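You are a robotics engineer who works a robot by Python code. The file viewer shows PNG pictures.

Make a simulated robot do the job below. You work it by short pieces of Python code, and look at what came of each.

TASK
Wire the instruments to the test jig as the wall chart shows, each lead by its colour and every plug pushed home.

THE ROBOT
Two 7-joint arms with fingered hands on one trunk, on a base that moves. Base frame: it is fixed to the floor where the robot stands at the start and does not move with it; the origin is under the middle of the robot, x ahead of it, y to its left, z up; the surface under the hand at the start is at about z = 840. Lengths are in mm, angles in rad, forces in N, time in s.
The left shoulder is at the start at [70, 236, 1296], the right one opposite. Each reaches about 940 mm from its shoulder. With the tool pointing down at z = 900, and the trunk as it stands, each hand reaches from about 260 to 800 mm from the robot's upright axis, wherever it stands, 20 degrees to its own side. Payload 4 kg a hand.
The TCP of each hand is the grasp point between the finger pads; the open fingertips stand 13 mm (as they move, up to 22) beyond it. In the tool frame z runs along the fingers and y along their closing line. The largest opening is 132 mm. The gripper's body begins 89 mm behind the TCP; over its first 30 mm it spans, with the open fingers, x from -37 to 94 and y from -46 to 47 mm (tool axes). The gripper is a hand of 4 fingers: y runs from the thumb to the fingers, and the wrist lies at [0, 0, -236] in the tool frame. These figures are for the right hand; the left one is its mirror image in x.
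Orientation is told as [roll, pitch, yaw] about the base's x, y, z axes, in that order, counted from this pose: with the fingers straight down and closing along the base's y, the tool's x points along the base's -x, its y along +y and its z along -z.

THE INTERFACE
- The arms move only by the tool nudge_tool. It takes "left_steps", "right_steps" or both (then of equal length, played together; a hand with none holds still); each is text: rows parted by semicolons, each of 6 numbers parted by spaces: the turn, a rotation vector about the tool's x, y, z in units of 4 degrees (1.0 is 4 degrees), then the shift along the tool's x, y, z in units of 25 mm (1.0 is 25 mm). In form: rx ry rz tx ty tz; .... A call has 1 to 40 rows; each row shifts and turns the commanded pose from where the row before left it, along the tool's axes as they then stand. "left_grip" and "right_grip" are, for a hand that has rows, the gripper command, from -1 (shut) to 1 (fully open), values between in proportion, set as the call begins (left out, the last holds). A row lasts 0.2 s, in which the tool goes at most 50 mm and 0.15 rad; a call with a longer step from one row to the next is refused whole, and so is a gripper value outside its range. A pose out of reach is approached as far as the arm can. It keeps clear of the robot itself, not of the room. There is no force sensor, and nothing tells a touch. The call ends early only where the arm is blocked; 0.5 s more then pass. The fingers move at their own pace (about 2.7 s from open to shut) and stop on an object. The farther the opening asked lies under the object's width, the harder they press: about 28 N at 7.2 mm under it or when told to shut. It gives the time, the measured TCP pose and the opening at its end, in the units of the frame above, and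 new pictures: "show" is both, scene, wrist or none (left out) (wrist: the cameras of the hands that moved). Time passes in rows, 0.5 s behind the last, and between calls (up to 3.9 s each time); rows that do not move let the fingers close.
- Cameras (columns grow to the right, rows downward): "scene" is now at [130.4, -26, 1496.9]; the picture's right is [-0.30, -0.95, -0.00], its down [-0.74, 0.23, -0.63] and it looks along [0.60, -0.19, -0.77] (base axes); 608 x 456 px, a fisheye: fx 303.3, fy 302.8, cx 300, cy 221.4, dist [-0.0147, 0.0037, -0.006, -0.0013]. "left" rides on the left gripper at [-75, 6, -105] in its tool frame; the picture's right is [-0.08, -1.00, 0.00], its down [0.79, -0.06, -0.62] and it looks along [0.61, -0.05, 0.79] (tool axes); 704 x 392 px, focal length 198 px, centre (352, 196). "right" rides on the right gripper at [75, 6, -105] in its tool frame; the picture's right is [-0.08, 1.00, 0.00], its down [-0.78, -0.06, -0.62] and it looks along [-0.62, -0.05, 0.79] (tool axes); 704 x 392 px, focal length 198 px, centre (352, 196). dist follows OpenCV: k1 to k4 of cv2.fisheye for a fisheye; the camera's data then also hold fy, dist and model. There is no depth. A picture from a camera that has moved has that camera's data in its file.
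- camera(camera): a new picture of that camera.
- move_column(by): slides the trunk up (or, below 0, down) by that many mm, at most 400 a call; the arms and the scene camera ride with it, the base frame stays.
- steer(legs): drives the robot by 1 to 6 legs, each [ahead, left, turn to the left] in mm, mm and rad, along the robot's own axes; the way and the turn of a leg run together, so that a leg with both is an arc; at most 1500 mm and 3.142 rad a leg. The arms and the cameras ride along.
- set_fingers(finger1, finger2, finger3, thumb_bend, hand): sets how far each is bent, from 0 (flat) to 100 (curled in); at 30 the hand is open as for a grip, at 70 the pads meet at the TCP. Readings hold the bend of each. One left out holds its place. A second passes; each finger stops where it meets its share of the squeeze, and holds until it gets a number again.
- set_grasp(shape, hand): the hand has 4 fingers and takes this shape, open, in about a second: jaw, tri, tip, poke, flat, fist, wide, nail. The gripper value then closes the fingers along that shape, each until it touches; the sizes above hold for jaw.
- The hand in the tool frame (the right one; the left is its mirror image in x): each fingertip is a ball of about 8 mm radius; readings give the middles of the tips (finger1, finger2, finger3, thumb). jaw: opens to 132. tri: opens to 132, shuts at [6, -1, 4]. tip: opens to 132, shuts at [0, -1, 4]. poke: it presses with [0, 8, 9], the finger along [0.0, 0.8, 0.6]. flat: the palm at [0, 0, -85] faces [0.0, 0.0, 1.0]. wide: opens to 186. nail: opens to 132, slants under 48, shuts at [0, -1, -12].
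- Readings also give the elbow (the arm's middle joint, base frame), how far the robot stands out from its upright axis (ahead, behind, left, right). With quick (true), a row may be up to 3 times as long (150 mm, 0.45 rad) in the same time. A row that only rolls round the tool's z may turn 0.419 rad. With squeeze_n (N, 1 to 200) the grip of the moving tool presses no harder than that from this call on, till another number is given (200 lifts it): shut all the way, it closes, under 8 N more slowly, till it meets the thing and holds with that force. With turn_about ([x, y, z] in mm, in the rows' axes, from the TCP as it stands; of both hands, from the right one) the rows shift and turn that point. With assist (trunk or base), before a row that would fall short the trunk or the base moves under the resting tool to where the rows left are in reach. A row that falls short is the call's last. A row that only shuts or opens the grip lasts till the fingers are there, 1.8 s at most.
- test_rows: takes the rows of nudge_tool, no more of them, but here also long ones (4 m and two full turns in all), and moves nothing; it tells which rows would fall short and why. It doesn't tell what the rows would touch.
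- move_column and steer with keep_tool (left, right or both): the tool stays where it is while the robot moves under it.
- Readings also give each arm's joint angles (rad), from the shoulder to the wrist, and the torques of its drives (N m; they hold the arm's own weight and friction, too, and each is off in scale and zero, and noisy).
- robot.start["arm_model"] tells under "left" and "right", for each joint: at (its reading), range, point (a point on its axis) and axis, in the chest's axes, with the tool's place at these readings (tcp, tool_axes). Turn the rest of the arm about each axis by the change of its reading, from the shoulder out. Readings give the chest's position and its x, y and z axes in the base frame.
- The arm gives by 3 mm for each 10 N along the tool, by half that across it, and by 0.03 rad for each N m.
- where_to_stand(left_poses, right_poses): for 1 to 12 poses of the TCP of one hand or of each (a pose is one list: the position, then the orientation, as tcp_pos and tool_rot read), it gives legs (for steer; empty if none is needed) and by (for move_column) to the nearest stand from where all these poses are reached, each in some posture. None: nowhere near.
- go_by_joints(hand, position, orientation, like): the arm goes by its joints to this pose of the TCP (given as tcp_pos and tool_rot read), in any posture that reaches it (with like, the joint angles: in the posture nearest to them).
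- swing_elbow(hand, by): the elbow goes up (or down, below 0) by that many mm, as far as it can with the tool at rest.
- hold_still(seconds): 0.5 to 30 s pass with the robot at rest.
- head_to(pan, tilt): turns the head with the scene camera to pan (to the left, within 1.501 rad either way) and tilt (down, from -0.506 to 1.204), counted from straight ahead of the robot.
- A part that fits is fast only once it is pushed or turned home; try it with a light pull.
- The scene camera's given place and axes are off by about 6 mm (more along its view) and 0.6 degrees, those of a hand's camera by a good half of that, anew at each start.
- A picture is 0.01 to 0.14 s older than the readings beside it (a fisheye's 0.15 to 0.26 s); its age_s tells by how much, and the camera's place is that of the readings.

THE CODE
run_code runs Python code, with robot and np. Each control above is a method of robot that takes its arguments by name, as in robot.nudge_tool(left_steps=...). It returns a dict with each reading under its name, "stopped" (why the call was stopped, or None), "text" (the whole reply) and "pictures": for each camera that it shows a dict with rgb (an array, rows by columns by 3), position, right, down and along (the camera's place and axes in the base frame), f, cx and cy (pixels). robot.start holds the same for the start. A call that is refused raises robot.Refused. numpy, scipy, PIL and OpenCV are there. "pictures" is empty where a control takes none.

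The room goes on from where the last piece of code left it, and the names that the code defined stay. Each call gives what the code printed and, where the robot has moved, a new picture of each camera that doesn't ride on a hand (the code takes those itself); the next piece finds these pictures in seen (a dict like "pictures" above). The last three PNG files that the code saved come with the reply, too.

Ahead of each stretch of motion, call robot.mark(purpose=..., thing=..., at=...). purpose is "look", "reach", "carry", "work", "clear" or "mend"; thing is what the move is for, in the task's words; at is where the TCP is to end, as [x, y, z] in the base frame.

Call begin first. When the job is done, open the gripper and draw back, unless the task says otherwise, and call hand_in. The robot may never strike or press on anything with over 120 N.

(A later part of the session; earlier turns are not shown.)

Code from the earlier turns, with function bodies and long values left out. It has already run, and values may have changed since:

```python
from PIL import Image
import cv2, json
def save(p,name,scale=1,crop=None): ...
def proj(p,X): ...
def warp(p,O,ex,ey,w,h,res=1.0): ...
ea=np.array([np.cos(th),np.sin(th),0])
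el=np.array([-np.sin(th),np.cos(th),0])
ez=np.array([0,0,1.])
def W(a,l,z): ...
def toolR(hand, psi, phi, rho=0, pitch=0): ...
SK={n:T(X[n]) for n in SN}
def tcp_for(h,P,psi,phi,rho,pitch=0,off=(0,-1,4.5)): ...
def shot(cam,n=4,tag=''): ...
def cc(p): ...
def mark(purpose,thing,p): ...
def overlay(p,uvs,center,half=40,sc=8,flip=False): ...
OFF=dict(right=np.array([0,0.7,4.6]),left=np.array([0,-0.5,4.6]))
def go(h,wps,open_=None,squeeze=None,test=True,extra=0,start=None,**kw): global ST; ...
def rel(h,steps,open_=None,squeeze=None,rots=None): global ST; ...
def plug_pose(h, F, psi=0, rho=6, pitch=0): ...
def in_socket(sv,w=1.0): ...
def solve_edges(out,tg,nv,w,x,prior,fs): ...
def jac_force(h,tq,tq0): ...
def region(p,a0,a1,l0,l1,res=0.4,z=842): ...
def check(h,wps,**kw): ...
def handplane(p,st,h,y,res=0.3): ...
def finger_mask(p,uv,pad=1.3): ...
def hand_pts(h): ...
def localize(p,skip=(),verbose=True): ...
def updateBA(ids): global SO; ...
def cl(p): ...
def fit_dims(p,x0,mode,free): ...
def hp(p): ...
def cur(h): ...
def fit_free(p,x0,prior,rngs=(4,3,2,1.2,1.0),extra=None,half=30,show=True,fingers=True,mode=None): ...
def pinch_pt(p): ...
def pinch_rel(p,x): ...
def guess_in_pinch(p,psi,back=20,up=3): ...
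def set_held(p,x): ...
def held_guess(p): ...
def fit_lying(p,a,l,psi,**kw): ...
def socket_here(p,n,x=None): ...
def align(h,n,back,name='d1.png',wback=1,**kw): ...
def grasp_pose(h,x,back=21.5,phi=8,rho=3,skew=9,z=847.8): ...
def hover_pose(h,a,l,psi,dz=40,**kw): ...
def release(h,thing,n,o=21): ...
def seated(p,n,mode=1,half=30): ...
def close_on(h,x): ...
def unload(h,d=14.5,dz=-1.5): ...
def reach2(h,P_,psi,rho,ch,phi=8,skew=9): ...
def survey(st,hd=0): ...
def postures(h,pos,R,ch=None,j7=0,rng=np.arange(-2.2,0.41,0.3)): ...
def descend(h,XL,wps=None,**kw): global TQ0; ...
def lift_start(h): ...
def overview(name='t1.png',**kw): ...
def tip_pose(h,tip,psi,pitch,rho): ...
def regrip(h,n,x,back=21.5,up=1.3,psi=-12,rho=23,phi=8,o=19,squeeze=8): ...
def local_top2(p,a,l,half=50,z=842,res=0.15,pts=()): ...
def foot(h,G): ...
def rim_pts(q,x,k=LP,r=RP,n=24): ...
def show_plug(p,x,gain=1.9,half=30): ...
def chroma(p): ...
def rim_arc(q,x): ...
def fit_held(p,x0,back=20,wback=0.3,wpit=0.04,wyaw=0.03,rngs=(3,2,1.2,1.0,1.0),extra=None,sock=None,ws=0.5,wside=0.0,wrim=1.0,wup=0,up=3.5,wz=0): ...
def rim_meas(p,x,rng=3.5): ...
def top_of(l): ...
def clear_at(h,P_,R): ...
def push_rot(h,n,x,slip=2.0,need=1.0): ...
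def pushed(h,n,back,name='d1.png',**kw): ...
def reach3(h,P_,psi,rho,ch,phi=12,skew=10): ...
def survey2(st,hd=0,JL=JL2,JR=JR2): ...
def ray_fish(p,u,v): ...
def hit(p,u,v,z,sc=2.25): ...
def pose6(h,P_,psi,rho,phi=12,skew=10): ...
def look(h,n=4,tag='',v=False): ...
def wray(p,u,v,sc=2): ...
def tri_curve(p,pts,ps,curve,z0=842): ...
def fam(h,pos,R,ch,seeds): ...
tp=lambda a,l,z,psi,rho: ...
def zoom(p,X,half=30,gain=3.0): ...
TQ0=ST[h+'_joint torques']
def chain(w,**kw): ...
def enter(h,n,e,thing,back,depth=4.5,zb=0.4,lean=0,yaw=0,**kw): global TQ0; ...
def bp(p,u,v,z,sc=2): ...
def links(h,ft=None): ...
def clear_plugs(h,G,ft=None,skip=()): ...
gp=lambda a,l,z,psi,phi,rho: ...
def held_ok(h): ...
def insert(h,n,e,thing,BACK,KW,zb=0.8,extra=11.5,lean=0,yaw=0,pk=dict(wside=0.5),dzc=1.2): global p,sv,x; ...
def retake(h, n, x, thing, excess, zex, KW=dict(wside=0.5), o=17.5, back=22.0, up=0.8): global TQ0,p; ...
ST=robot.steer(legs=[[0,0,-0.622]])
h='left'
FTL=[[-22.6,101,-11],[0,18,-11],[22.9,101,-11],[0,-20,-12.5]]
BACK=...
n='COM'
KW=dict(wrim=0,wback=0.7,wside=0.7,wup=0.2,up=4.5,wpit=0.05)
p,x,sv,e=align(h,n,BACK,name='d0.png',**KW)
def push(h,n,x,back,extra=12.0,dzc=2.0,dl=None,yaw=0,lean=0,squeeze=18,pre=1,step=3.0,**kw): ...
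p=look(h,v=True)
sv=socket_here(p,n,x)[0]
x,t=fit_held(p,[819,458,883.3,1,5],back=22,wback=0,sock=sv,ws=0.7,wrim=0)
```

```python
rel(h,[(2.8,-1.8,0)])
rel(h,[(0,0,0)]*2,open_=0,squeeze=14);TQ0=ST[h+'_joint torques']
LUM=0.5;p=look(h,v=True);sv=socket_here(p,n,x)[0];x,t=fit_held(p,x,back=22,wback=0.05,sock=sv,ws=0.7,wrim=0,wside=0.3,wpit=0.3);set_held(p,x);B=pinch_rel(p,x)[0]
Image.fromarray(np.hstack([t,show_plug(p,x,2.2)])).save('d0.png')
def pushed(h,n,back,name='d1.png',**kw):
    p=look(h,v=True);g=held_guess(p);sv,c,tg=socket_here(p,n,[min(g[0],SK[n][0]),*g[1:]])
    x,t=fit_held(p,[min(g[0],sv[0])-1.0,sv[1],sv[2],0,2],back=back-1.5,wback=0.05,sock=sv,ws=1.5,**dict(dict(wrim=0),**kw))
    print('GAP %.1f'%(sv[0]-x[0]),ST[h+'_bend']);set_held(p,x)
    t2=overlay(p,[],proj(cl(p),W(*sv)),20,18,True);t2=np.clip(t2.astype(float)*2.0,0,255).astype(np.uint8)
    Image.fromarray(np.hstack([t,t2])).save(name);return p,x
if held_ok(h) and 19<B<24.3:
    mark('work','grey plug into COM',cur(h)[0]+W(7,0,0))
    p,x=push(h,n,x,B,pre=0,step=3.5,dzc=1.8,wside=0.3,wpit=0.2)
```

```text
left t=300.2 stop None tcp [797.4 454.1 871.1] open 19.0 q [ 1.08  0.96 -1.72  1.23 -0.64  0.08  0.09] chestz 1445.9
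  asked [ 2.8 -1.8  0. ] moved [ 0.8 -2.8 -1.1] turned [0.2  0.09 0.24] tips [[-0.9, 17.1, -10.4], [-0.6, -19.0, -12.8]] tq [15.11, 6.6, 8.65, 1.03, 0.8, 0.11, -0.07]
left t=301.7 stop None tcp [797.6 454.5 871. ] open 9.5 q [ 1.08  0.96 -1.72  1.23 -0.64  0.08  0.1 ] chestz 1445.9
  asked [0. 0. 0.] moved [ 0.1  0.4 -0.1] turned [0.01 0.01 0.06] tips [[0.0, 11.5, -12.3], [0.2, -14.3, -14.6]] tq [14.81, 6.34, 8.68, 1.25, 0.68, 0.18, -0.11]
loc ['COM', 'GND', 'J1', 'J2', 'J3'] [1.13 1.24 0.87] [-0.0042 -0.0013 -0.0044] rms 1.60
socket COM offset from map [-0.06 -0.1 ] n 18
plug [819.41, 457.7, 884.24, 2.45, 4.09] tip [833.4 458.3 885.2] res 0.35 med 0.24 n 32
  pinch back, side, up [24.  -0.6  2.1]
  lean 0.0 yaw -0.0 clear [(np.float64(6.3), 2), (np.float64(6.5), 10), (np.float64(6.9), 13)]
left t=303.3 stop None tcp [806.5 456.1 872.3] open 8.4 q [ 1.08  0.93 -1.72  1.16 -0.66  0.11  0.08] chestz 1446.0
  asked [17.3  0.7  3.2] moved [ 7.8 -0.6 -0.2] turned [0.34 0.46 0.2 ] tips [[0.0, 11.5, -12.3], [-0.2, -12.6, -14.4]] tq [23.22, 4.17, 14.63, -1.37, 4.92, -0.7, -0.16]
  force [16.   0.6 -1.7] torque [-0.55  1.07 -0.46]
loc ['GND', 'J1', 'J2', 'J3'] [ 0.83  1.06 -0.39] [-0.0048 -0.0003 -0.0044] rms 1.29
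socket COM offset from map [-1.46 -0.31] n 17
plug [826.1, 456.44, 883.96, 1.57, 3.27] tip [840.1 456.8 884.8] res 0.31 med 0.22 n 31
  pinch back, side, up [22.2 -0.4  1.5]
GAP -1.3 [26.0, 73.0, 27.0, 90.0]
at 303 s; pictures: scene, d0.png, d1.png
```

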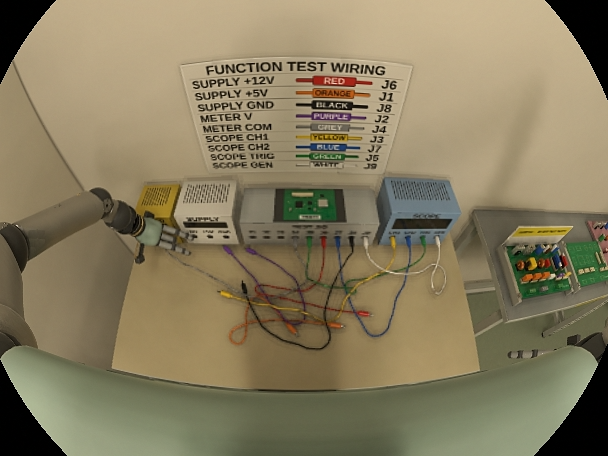

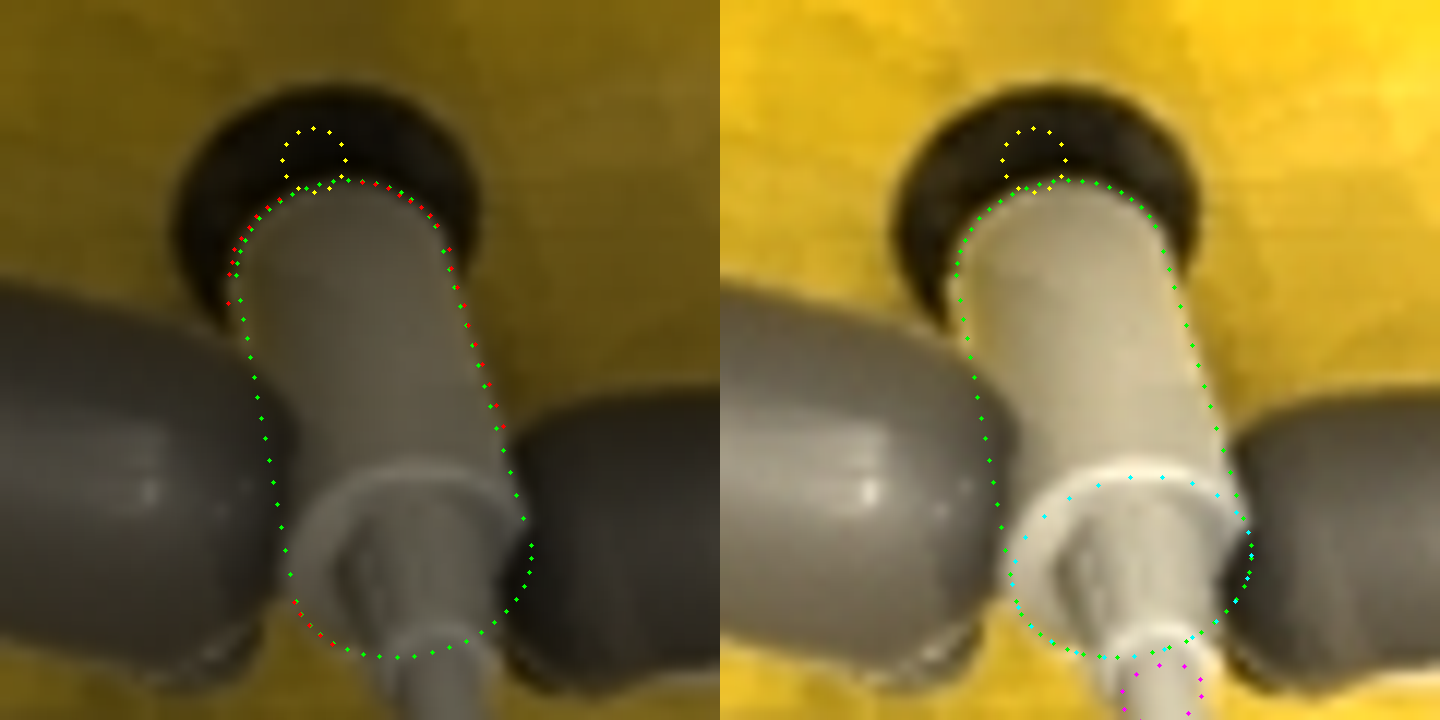

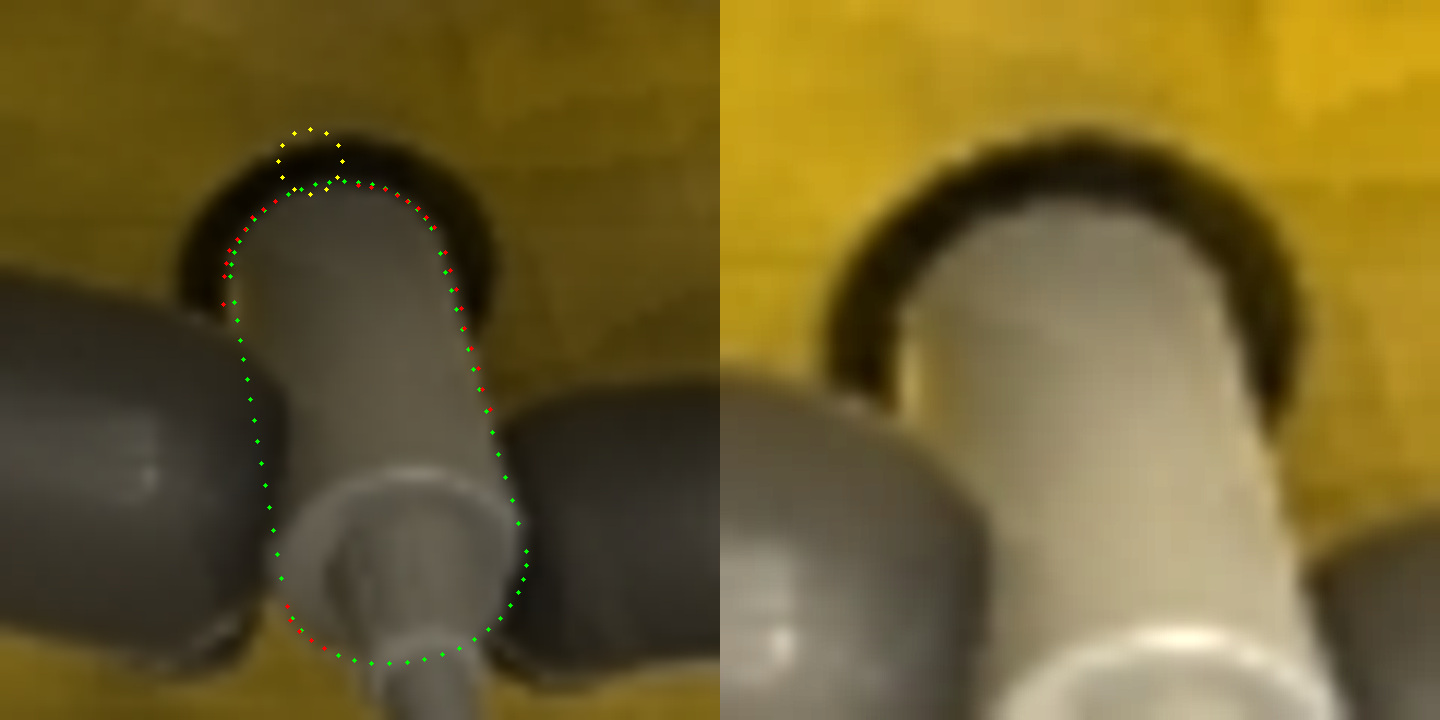

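```python
unload(h,d=13,dz=-1.5)
p,x=pushed(h,n,23,wside=0.3,wpit=0.2,name='d0.png')
assert SK[n][0]-x[0]<0.6
release(h,'grey plug in COM',n,o=21)
ps=shot('scene',16)
def topview(ps,a0=470,a1=835,l0=-190,l1=330,res=0.36,z=844):
    im=warp(cc(ps),W(a1,l1,z),-el,-ea,l1-l0,a1-a0,res).copy()
    for l in range(int(np.ceil(l0/20))*20,l1,20):
        c=int((l1-l)/res);cv2.line(im,(c,0),(c,8),(255,0,0),1);cv2.putText(im,'%d'%l,(c-14,20),0,.38,(255,0,0),1)
    for a in range(int(np.ceil(a0/20))*20,a1,20):
        c=int((a1-a)/res);cv2.line(im,(0,c),(8,c),(255,0,0),1);cv2.putText(im,'%d'%a,(10,c+4),0,.38,(255,0,0),1)
    return np.clip(im*1.25,0,255).astype(np.uint8)
Image.fromarray(topview(ps)).save('t1.png')
```

```text
left t=304.1 stop None tcp [805.4 454.3 873.2] open 7.7 q [ 1.08  0.95 -1.72  1.21 -0.65  0.09  0.09] chestz 1445.1
  asked [-13.    0.   -1.5] moved [-3.3  0.3  2.3] turned [ 0.18 -0.52  0.28] tips [[-0.2, 11.0, -10.8], [0.0, -12.9, -12.4]] tq [14.65, 5.73, 9.04, 2.32, 0.75, 0.56, -0.07]
  force [-1.2 -1.4  1.4]
loc ['GND', 'J1', 'J2', 'J3'] [ 1.42  0.49 -1.22] [-0.0041  0.     -0.0029] rms 1.48
socket COM offset from map [-0.8  -0.32] n 12
plug [826.16, 457.1, 884.04, 3.46, 3.96] tip [840.1 457.9 885. ] res 0.36 med 0.19 n 32
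  pinch back, side, up [23.8 -0.8  1.4]
GAP -1.4 [26.0, 73.0, 27.0, 90.0]
left t=305.9 stop None tcp [802.4 454.3 873.3] open 21.8 q [ 1.08  0.95 -1.72  1.21 -0.65  0.09  0.09] chestz 1445.7
  asked [0. 0. 0.] moved [-2.5 -0.1  1. ] turned [0.25 0.03 0.05] tips [[0.0, 19.4, -11.5], [0.3, -20.0, -13.1]] tq [15.09, 6.23, 8.61, 0.8, 0.84, 0.17, -0.05]
at 306 s; pictures: scene, d0.png, t1.png
```

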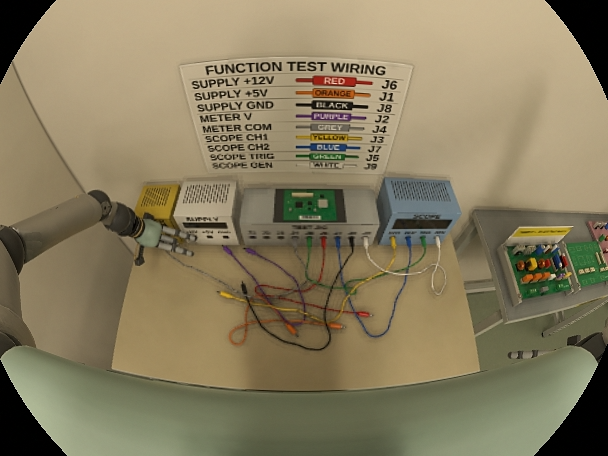

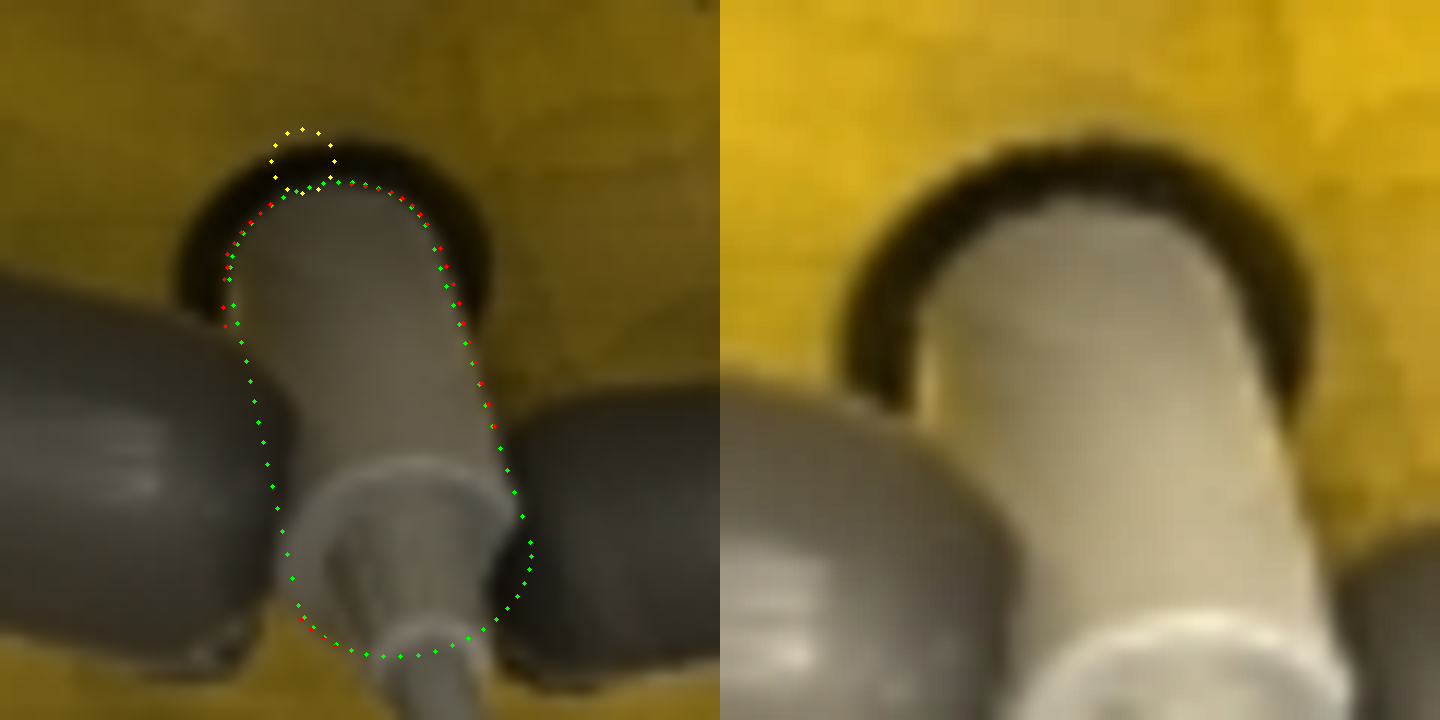

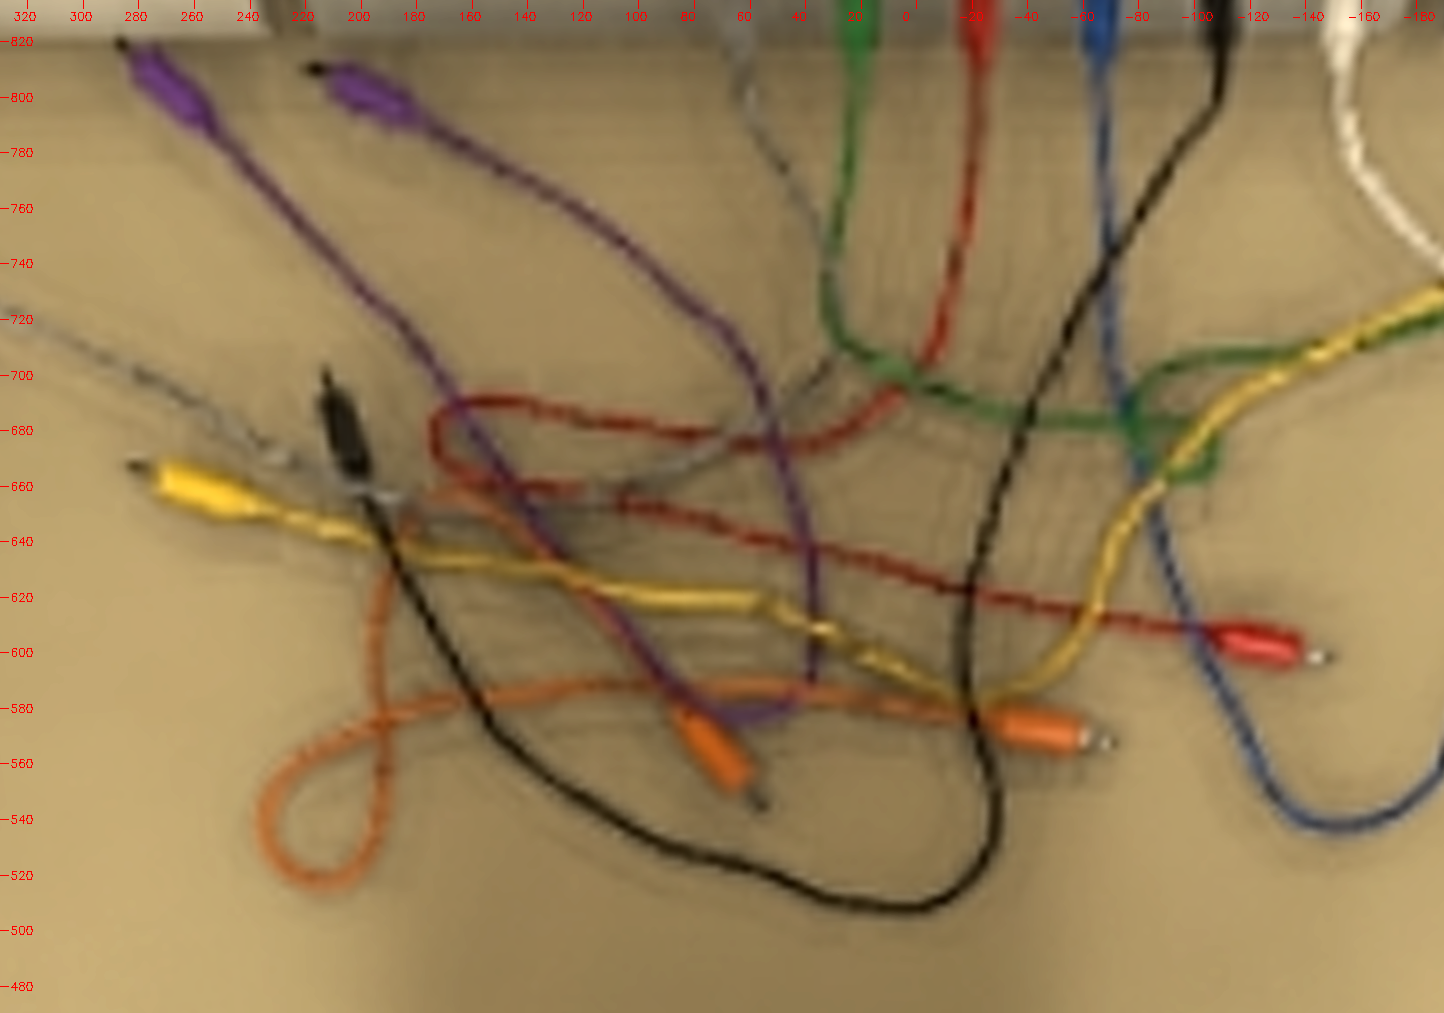

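```python
gp=lambda a,l,z,psi,phi,rho:tcp_for(h,(a,l,z),psi,phi,rho,off=OFF[h])
P_,R=cur(h);H=gp(752,116,897,-5,6,3.5)
wps=[(P_+W(-14,3,26),R),gp(755,330,935,-9,10,8),H];check(h,wps)
mark('reach','purple lead',H[0]-49*ez)
go(h,wps,open_=33,v=45,acc=14)
LUM=0;CG=2;p=look(h,v=True);save(p,'l1.png',2)
G=gp(756,117,847.6,-5,6,3.5);pts=foot(h,G);print(clear_plugs(h,G),ST[h+'_fingertips'])
Image.fromarray(local_top2(p,755,120,half=80,res=0.2,pts=pts)).save('t1.png')
```

```text
clearance panel 13.1 (0, 13) of 12 bench 39.1
left t=309.4 stop None tcp [752.5 116.4 885.5] open 32.7 q [ 1.14  0.33 -1.71  1.36 -1.08 -0.38  0.86] chestz 1445.2
  rows 12 err [-0.1  1.1 -0.1] [ 0.0005 -0.0016 -0.0024] tips [[0.1, 23.9, -11.4], [-0.3, -25.6, -12.1]]
loc ['P12', 'P5', 'GND', 'J1', 'J2', 'J3'] [ 0.63  0.36 -0.27] [-0.0022 -0.0002  0.0023] rms 1.41
0 [722.9  15.1 851.4] under 2.9
1 [752.9  92.7 848.2] under -0.3
2 [768.9  15.1 854. ] under 5.5
3 [756.7 142.  845.8] under -2.7
6 [722.7  27.8 863.4] under 13.4
13 [758.4 164.  846.5] under -3.5
15 [750.4  71.1 854.5] under 6.0
[('J4', np.float64(14.8), 7), ('J5', np.float64(11.9), 7)] [[-23.0, 103.8, -12.2], [0.1, 23.9, -11.4], [22.8, 100.0, -10.2], [-0.3, -25.6, -12.1]]
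at 309 s; pictures: scene, l1.png, t1.png
```

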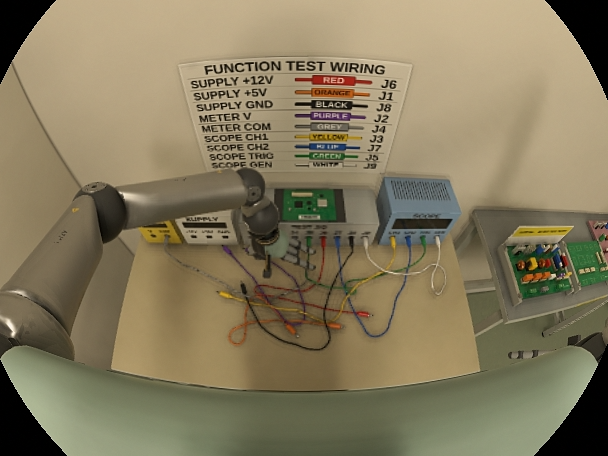

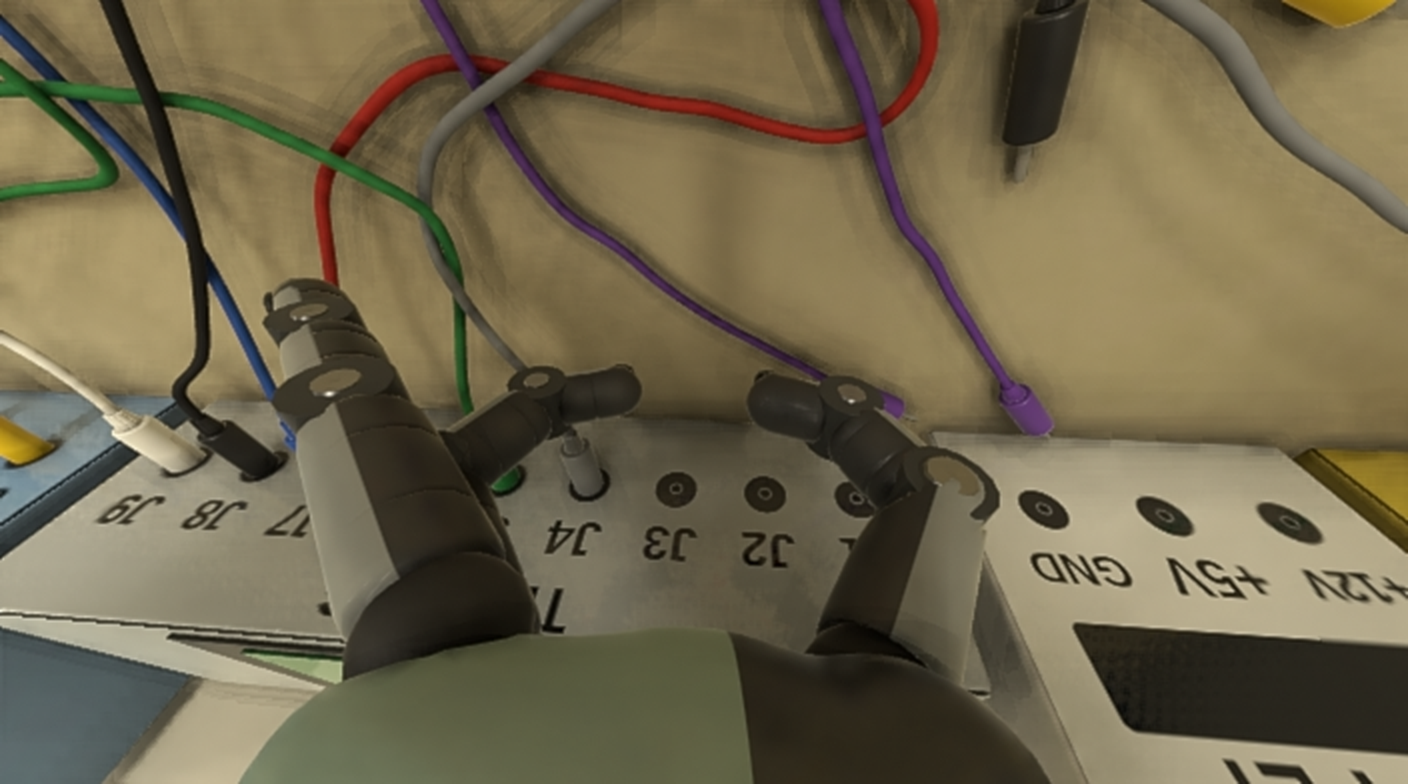

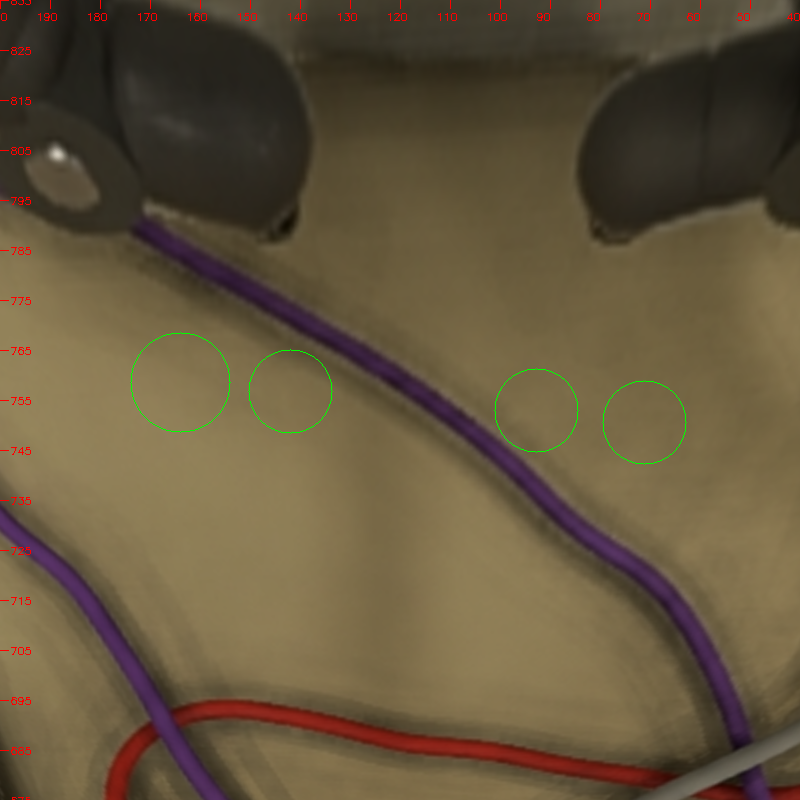

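```python
import inspect
print(cur('left'))
```

```text
(array([ 745.26597511, -156.19362448,  884.48886888]), array([[ 0.89947392, -0.43148323,  0.0690571 ],
       [-0.42387394, -0.89994977, -0.10208479],
       [ 0.1061958 ,  0.0625511 , -0.99237584]]))
at 309 s; pictures: none, as the robot has not moved
```

```python
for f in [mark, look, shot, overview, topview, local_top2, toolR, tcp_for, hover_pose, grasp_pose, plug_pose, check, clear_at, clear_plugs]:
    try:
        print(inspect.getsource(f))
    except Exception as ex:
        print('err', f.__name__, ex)
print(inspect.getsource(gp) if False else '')
h='left'
p=look(h,v=True)
save(p,'w.png',2)
overview()
```

```text
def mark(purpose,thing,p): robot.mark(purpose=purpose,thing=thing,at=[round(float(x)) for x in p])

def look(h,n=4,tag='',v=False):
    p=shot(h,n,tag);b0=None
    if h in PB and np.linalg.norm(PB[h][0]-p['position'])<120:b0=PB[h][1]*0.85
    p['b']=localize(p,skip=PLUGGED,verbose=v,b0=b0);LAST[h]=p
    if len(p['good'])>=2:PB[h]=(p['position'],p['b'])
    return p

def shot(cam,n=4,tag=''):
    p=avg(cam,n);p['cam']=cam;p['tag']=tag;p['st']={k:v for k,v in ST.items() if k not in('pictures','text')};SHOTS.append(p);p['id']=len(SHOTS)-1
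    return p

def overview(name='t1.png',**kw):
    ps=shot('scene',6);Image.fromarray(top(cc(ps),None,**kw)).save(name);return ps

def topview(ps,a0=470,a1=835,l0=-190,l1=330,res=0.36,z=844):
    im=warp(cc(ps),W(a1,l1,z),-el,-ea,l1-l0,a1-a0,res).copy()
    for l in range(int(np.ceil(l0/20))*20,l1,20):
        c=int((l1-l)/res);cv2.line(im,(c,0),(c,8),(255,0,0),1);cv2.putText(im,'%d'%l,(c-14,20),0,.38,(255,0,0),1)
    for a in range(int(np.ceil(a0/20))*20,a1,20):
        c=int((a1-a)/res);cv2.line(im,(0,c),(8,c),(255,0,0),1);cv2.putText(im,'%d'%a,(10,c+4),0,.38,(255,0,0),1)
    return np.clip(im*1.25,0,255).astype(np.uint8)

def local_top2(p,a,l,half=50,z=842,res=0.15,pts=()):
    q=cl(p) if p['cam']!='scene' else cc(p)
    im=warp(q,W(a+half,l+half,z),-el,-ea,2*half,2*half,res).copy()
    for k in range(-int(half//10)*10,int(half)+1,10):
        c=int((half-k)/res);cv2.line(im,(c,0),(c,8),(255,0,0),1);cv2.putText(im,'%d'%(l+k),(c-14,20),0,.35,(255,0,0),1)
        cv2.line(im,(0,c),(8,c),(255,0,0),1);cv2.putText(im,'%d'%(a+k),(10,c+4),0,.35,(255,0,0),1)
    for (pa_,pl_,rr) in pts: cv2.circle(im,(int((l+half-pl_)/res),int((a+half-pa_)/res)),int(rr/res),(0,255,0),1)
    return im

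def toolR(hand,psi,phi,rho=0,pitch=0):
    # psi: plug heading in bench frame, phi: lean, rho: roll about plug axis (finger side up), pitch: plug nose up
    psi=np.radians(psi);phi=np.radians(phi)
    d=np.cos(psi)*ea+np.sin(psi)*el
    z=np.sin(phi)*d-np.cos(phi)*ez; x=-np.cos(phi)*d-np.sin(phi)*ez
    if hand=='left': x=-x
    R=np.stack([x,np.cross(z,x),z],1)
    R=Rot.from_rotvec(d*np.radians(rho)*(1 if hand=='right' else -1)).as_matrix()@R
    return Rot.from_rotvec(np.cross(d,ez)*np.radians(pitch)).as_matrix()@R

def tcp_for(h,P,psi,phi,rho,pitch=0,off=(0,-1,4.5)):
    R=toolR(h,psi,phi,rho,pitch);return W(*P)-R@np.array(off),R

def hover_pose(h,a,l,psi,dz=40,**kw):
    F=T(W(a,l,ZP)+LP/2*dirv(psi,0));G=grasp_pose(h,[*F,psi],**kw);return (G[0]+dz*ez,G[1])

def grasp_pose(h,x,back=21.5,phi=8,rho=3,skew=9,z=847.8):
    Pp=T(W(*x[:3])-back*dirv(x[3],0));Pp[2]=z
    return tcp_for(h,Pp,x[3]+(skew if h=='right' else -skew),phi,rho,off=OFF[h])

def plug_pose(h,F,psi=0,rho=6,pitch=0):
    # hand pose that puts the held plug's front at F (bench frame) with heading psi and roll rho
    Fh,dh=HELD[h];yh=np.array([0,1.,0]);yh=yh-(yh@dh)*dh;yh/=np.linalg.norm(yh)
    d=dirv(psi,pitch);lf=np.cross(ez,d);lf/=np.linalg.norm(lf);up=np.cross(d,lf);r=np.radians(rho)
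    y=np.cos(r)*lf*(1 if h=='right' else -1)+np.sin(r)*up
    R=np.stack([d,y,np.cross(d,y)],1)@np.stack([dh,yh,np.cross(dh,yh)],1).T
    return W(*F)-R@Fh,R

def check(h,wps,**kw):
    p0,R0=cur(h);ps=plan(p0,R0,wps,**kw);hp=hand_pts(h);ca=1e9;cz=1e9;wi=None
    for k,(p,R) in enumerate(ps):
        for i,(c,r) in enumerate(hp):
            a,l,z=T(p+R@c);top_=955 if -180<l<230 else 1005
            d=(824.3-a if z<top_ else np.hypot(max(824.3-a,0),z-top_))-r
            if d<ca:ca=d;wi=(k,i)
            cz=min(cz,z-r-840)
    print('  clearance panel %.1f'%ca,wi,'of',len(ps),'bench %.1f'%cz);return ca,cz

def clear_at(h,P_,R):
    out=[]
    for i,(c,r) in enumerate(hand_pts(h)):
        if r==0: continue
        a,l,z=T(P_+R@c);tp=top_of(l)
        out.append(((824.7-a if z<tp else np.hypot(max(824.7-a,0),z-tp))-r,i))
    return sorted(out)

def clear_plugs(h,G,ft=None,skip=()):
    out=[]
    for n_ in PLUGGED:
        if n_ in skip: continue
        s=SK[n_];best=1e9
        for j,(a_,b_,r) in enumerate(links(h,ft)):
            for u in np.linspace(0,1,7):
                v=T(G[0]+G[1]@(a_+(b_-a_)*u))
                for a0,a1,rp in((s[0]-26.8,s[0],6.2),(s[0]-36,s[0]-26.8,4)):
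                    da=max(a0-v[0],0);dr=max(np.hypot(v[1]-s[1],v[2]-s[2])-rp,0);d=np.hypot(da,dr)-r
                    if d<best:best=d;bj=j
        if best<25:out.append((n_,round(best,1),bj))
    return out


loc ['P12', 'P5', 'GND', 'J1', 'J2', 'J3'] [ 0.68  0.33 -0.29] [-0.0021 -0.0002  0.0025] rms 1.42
at 309 s; pictures: w.png, t1.png
```

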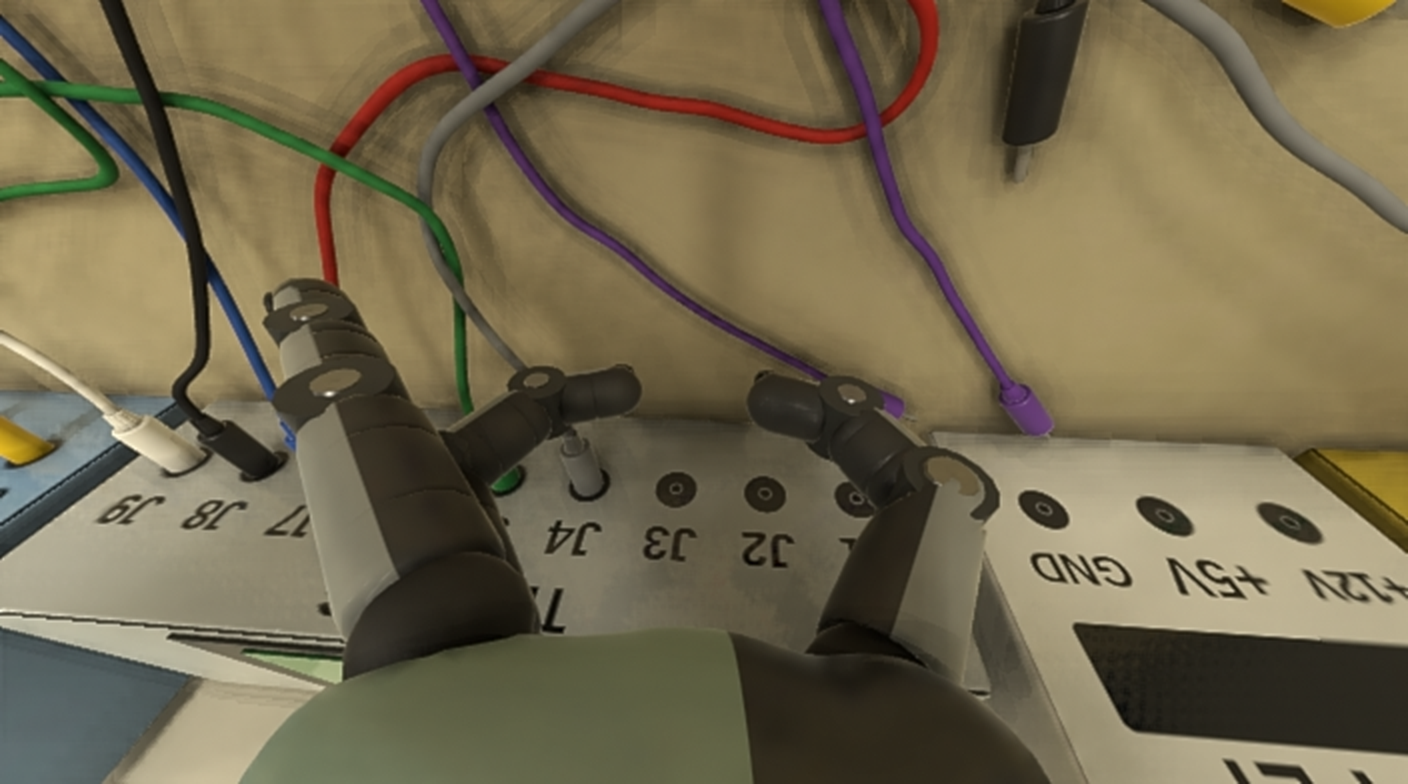

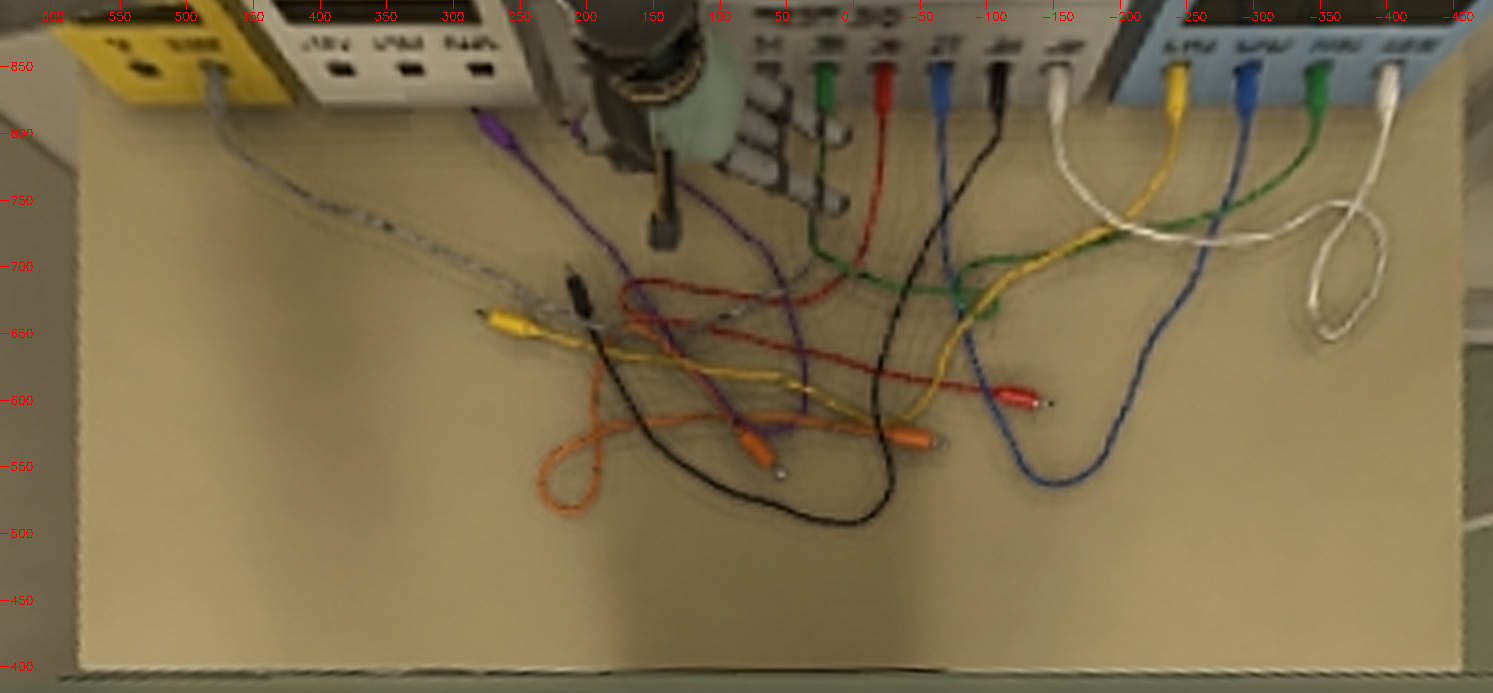

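```python
G=gp(756.5,117,847.6,-5,6,3.5)
print(clear_plugs(h,G,FTL), clear_at(h,*G)[:2])
mark('reach','purple lead',G[0])
TQ0=ST[h+'_joint torques']
w=[(G[0]+12*ez,G[1]),G];check(h,w)
go(h,w,v=18,acc=8)
print('force',jac_force(h,ST[h+'_joint torques'],TQ0)[0])
p=look(h,v=True);save(p,'w.png',2)
Image.fromarray(local_top2(p,757,117,60,842,0.15,pts=foot(h,cur(h)))).save('l.png')
```

```text
[('J4', np.float64(14.3), 7), ('J5', np.float64(11.3), 7)] [(np.float64(40.1005209721136), 10), (np.float64(41.182684214755), 9)]
  clearance panel 39.7 (2, 10) of 4 bench -3.5
left t=310.7 stop None tcp [755.6 113.1 838.7] open 33.5 q [ 1.07  0.28 -1.74  1.21 -0.97 -0.37  0.76] chestz 1443.6
  rows 5 err [-2.1 -1.9  2.7] [-0.0051 -0.0003 -0.0018] tips [[0.1, 23.9, -11.4], [-0.2, -26.3, -13.1]]
force [-0.8 -0.8 -8. ]
loc ['P5', 'GND', 'J2', 'J3'] [1.12 0.32 0.13] [-0.003  -0.0007  0.0015] rms 1.82
0 [722.5  13.5 855.1] under 6.6
1 [752.4  91.  851.3] under 2.8
2 [768.1  10.1 862.1] under 13.6
3 [756.4 141.1 849.4] under 0.9
13 [758.1 163.1 849.9] under -0.1
15 [750.   69.5 857.7] under 9.2
at 311 s; pictures: scene, w.png, l.png
```

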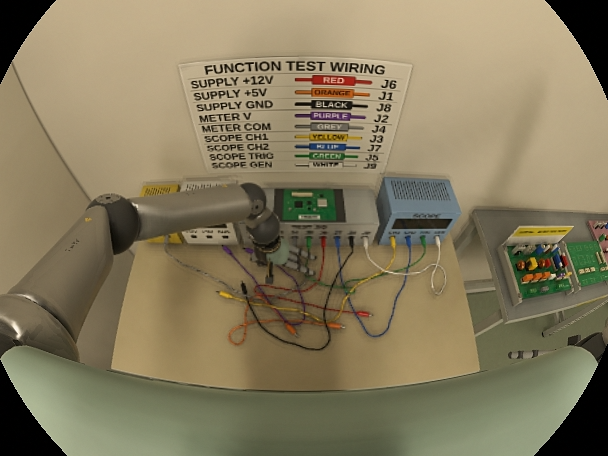

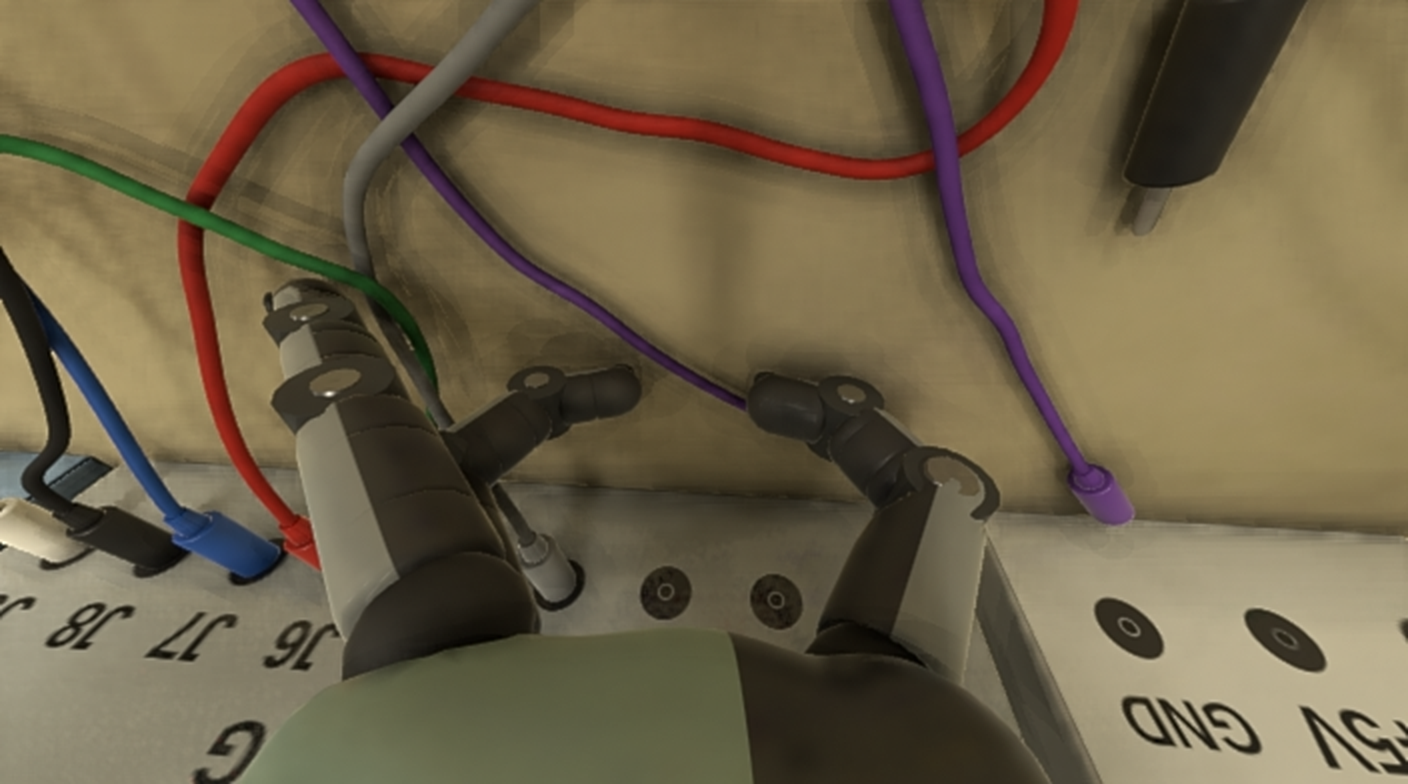

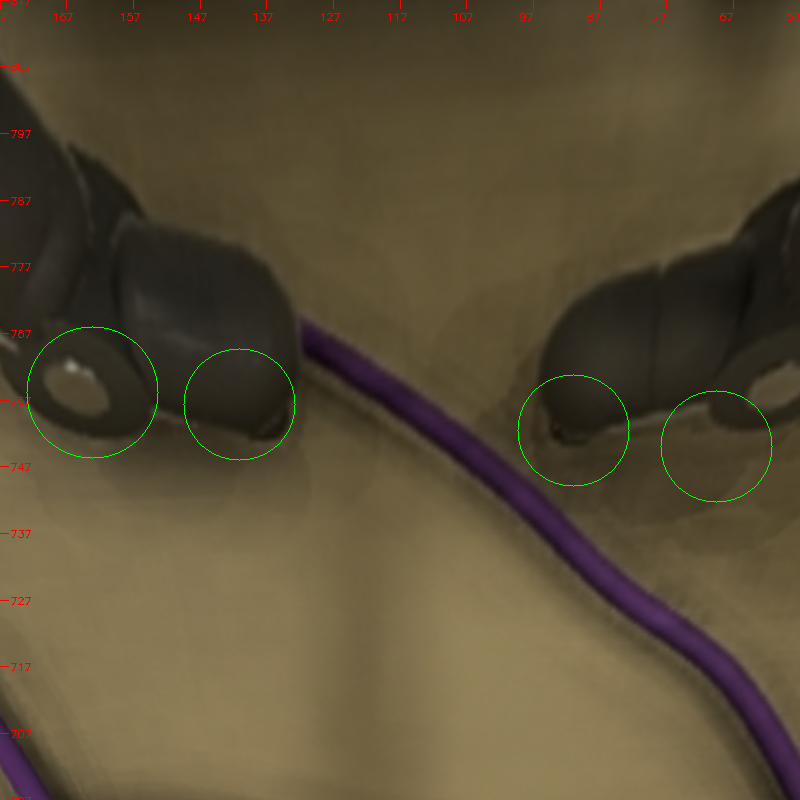

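```python
rel(h,[(0,0,0)]*6,open_=0,squeeze=6)
print(ST[h+'_bend'],ST[h+'_opening'] if h+'_opening' in ST else '')
p=look(h,v=True);save(p,'w.png',2)
Image.fromarray(local_top2(p,757,117,60,842,0.15,pts=foot(h,cur(h)))).save('l.png')
```

```text
left t=313.6 stop None tcp [755.  113.  836.9] open 0.1 q [ 1.07  0.28 -1.74  1.21 -0.97 -0.37  0.76] chestz 1443.5
  asked [0. 0. 0.] moved [ 0.5 -3.2 -0.4] turned [-0.3   0.03 -0.22] tips [[-0.5, 6.9, -10.7], [0.4, -7.6, -12.9]] tq [15.77, 0.93, 6.93, 2.23, 0.12, -0.27, -0.11]
[9.0, 75.0, 7.0, 88.0] 0.1
loc ['P5', 'GND', 'J2', 'J3'] [-0.89  0.69  0.26] [-0.0015 -0.0003  0.0028] rms 1.16
0 [723.8  19.5 848.5] under -0.0
1 [753.1 105.6 849.2] under 0.7
2 [769.2  14.  854.1] under 5.6
3 [755.  120.1 850.4] under 1.9
13 [756.8 142.1 850.7] under 0.7
15 [750.6  84.1 855.9] under 7.4
at 314 s; pictures: scene, w.png, l.png
```

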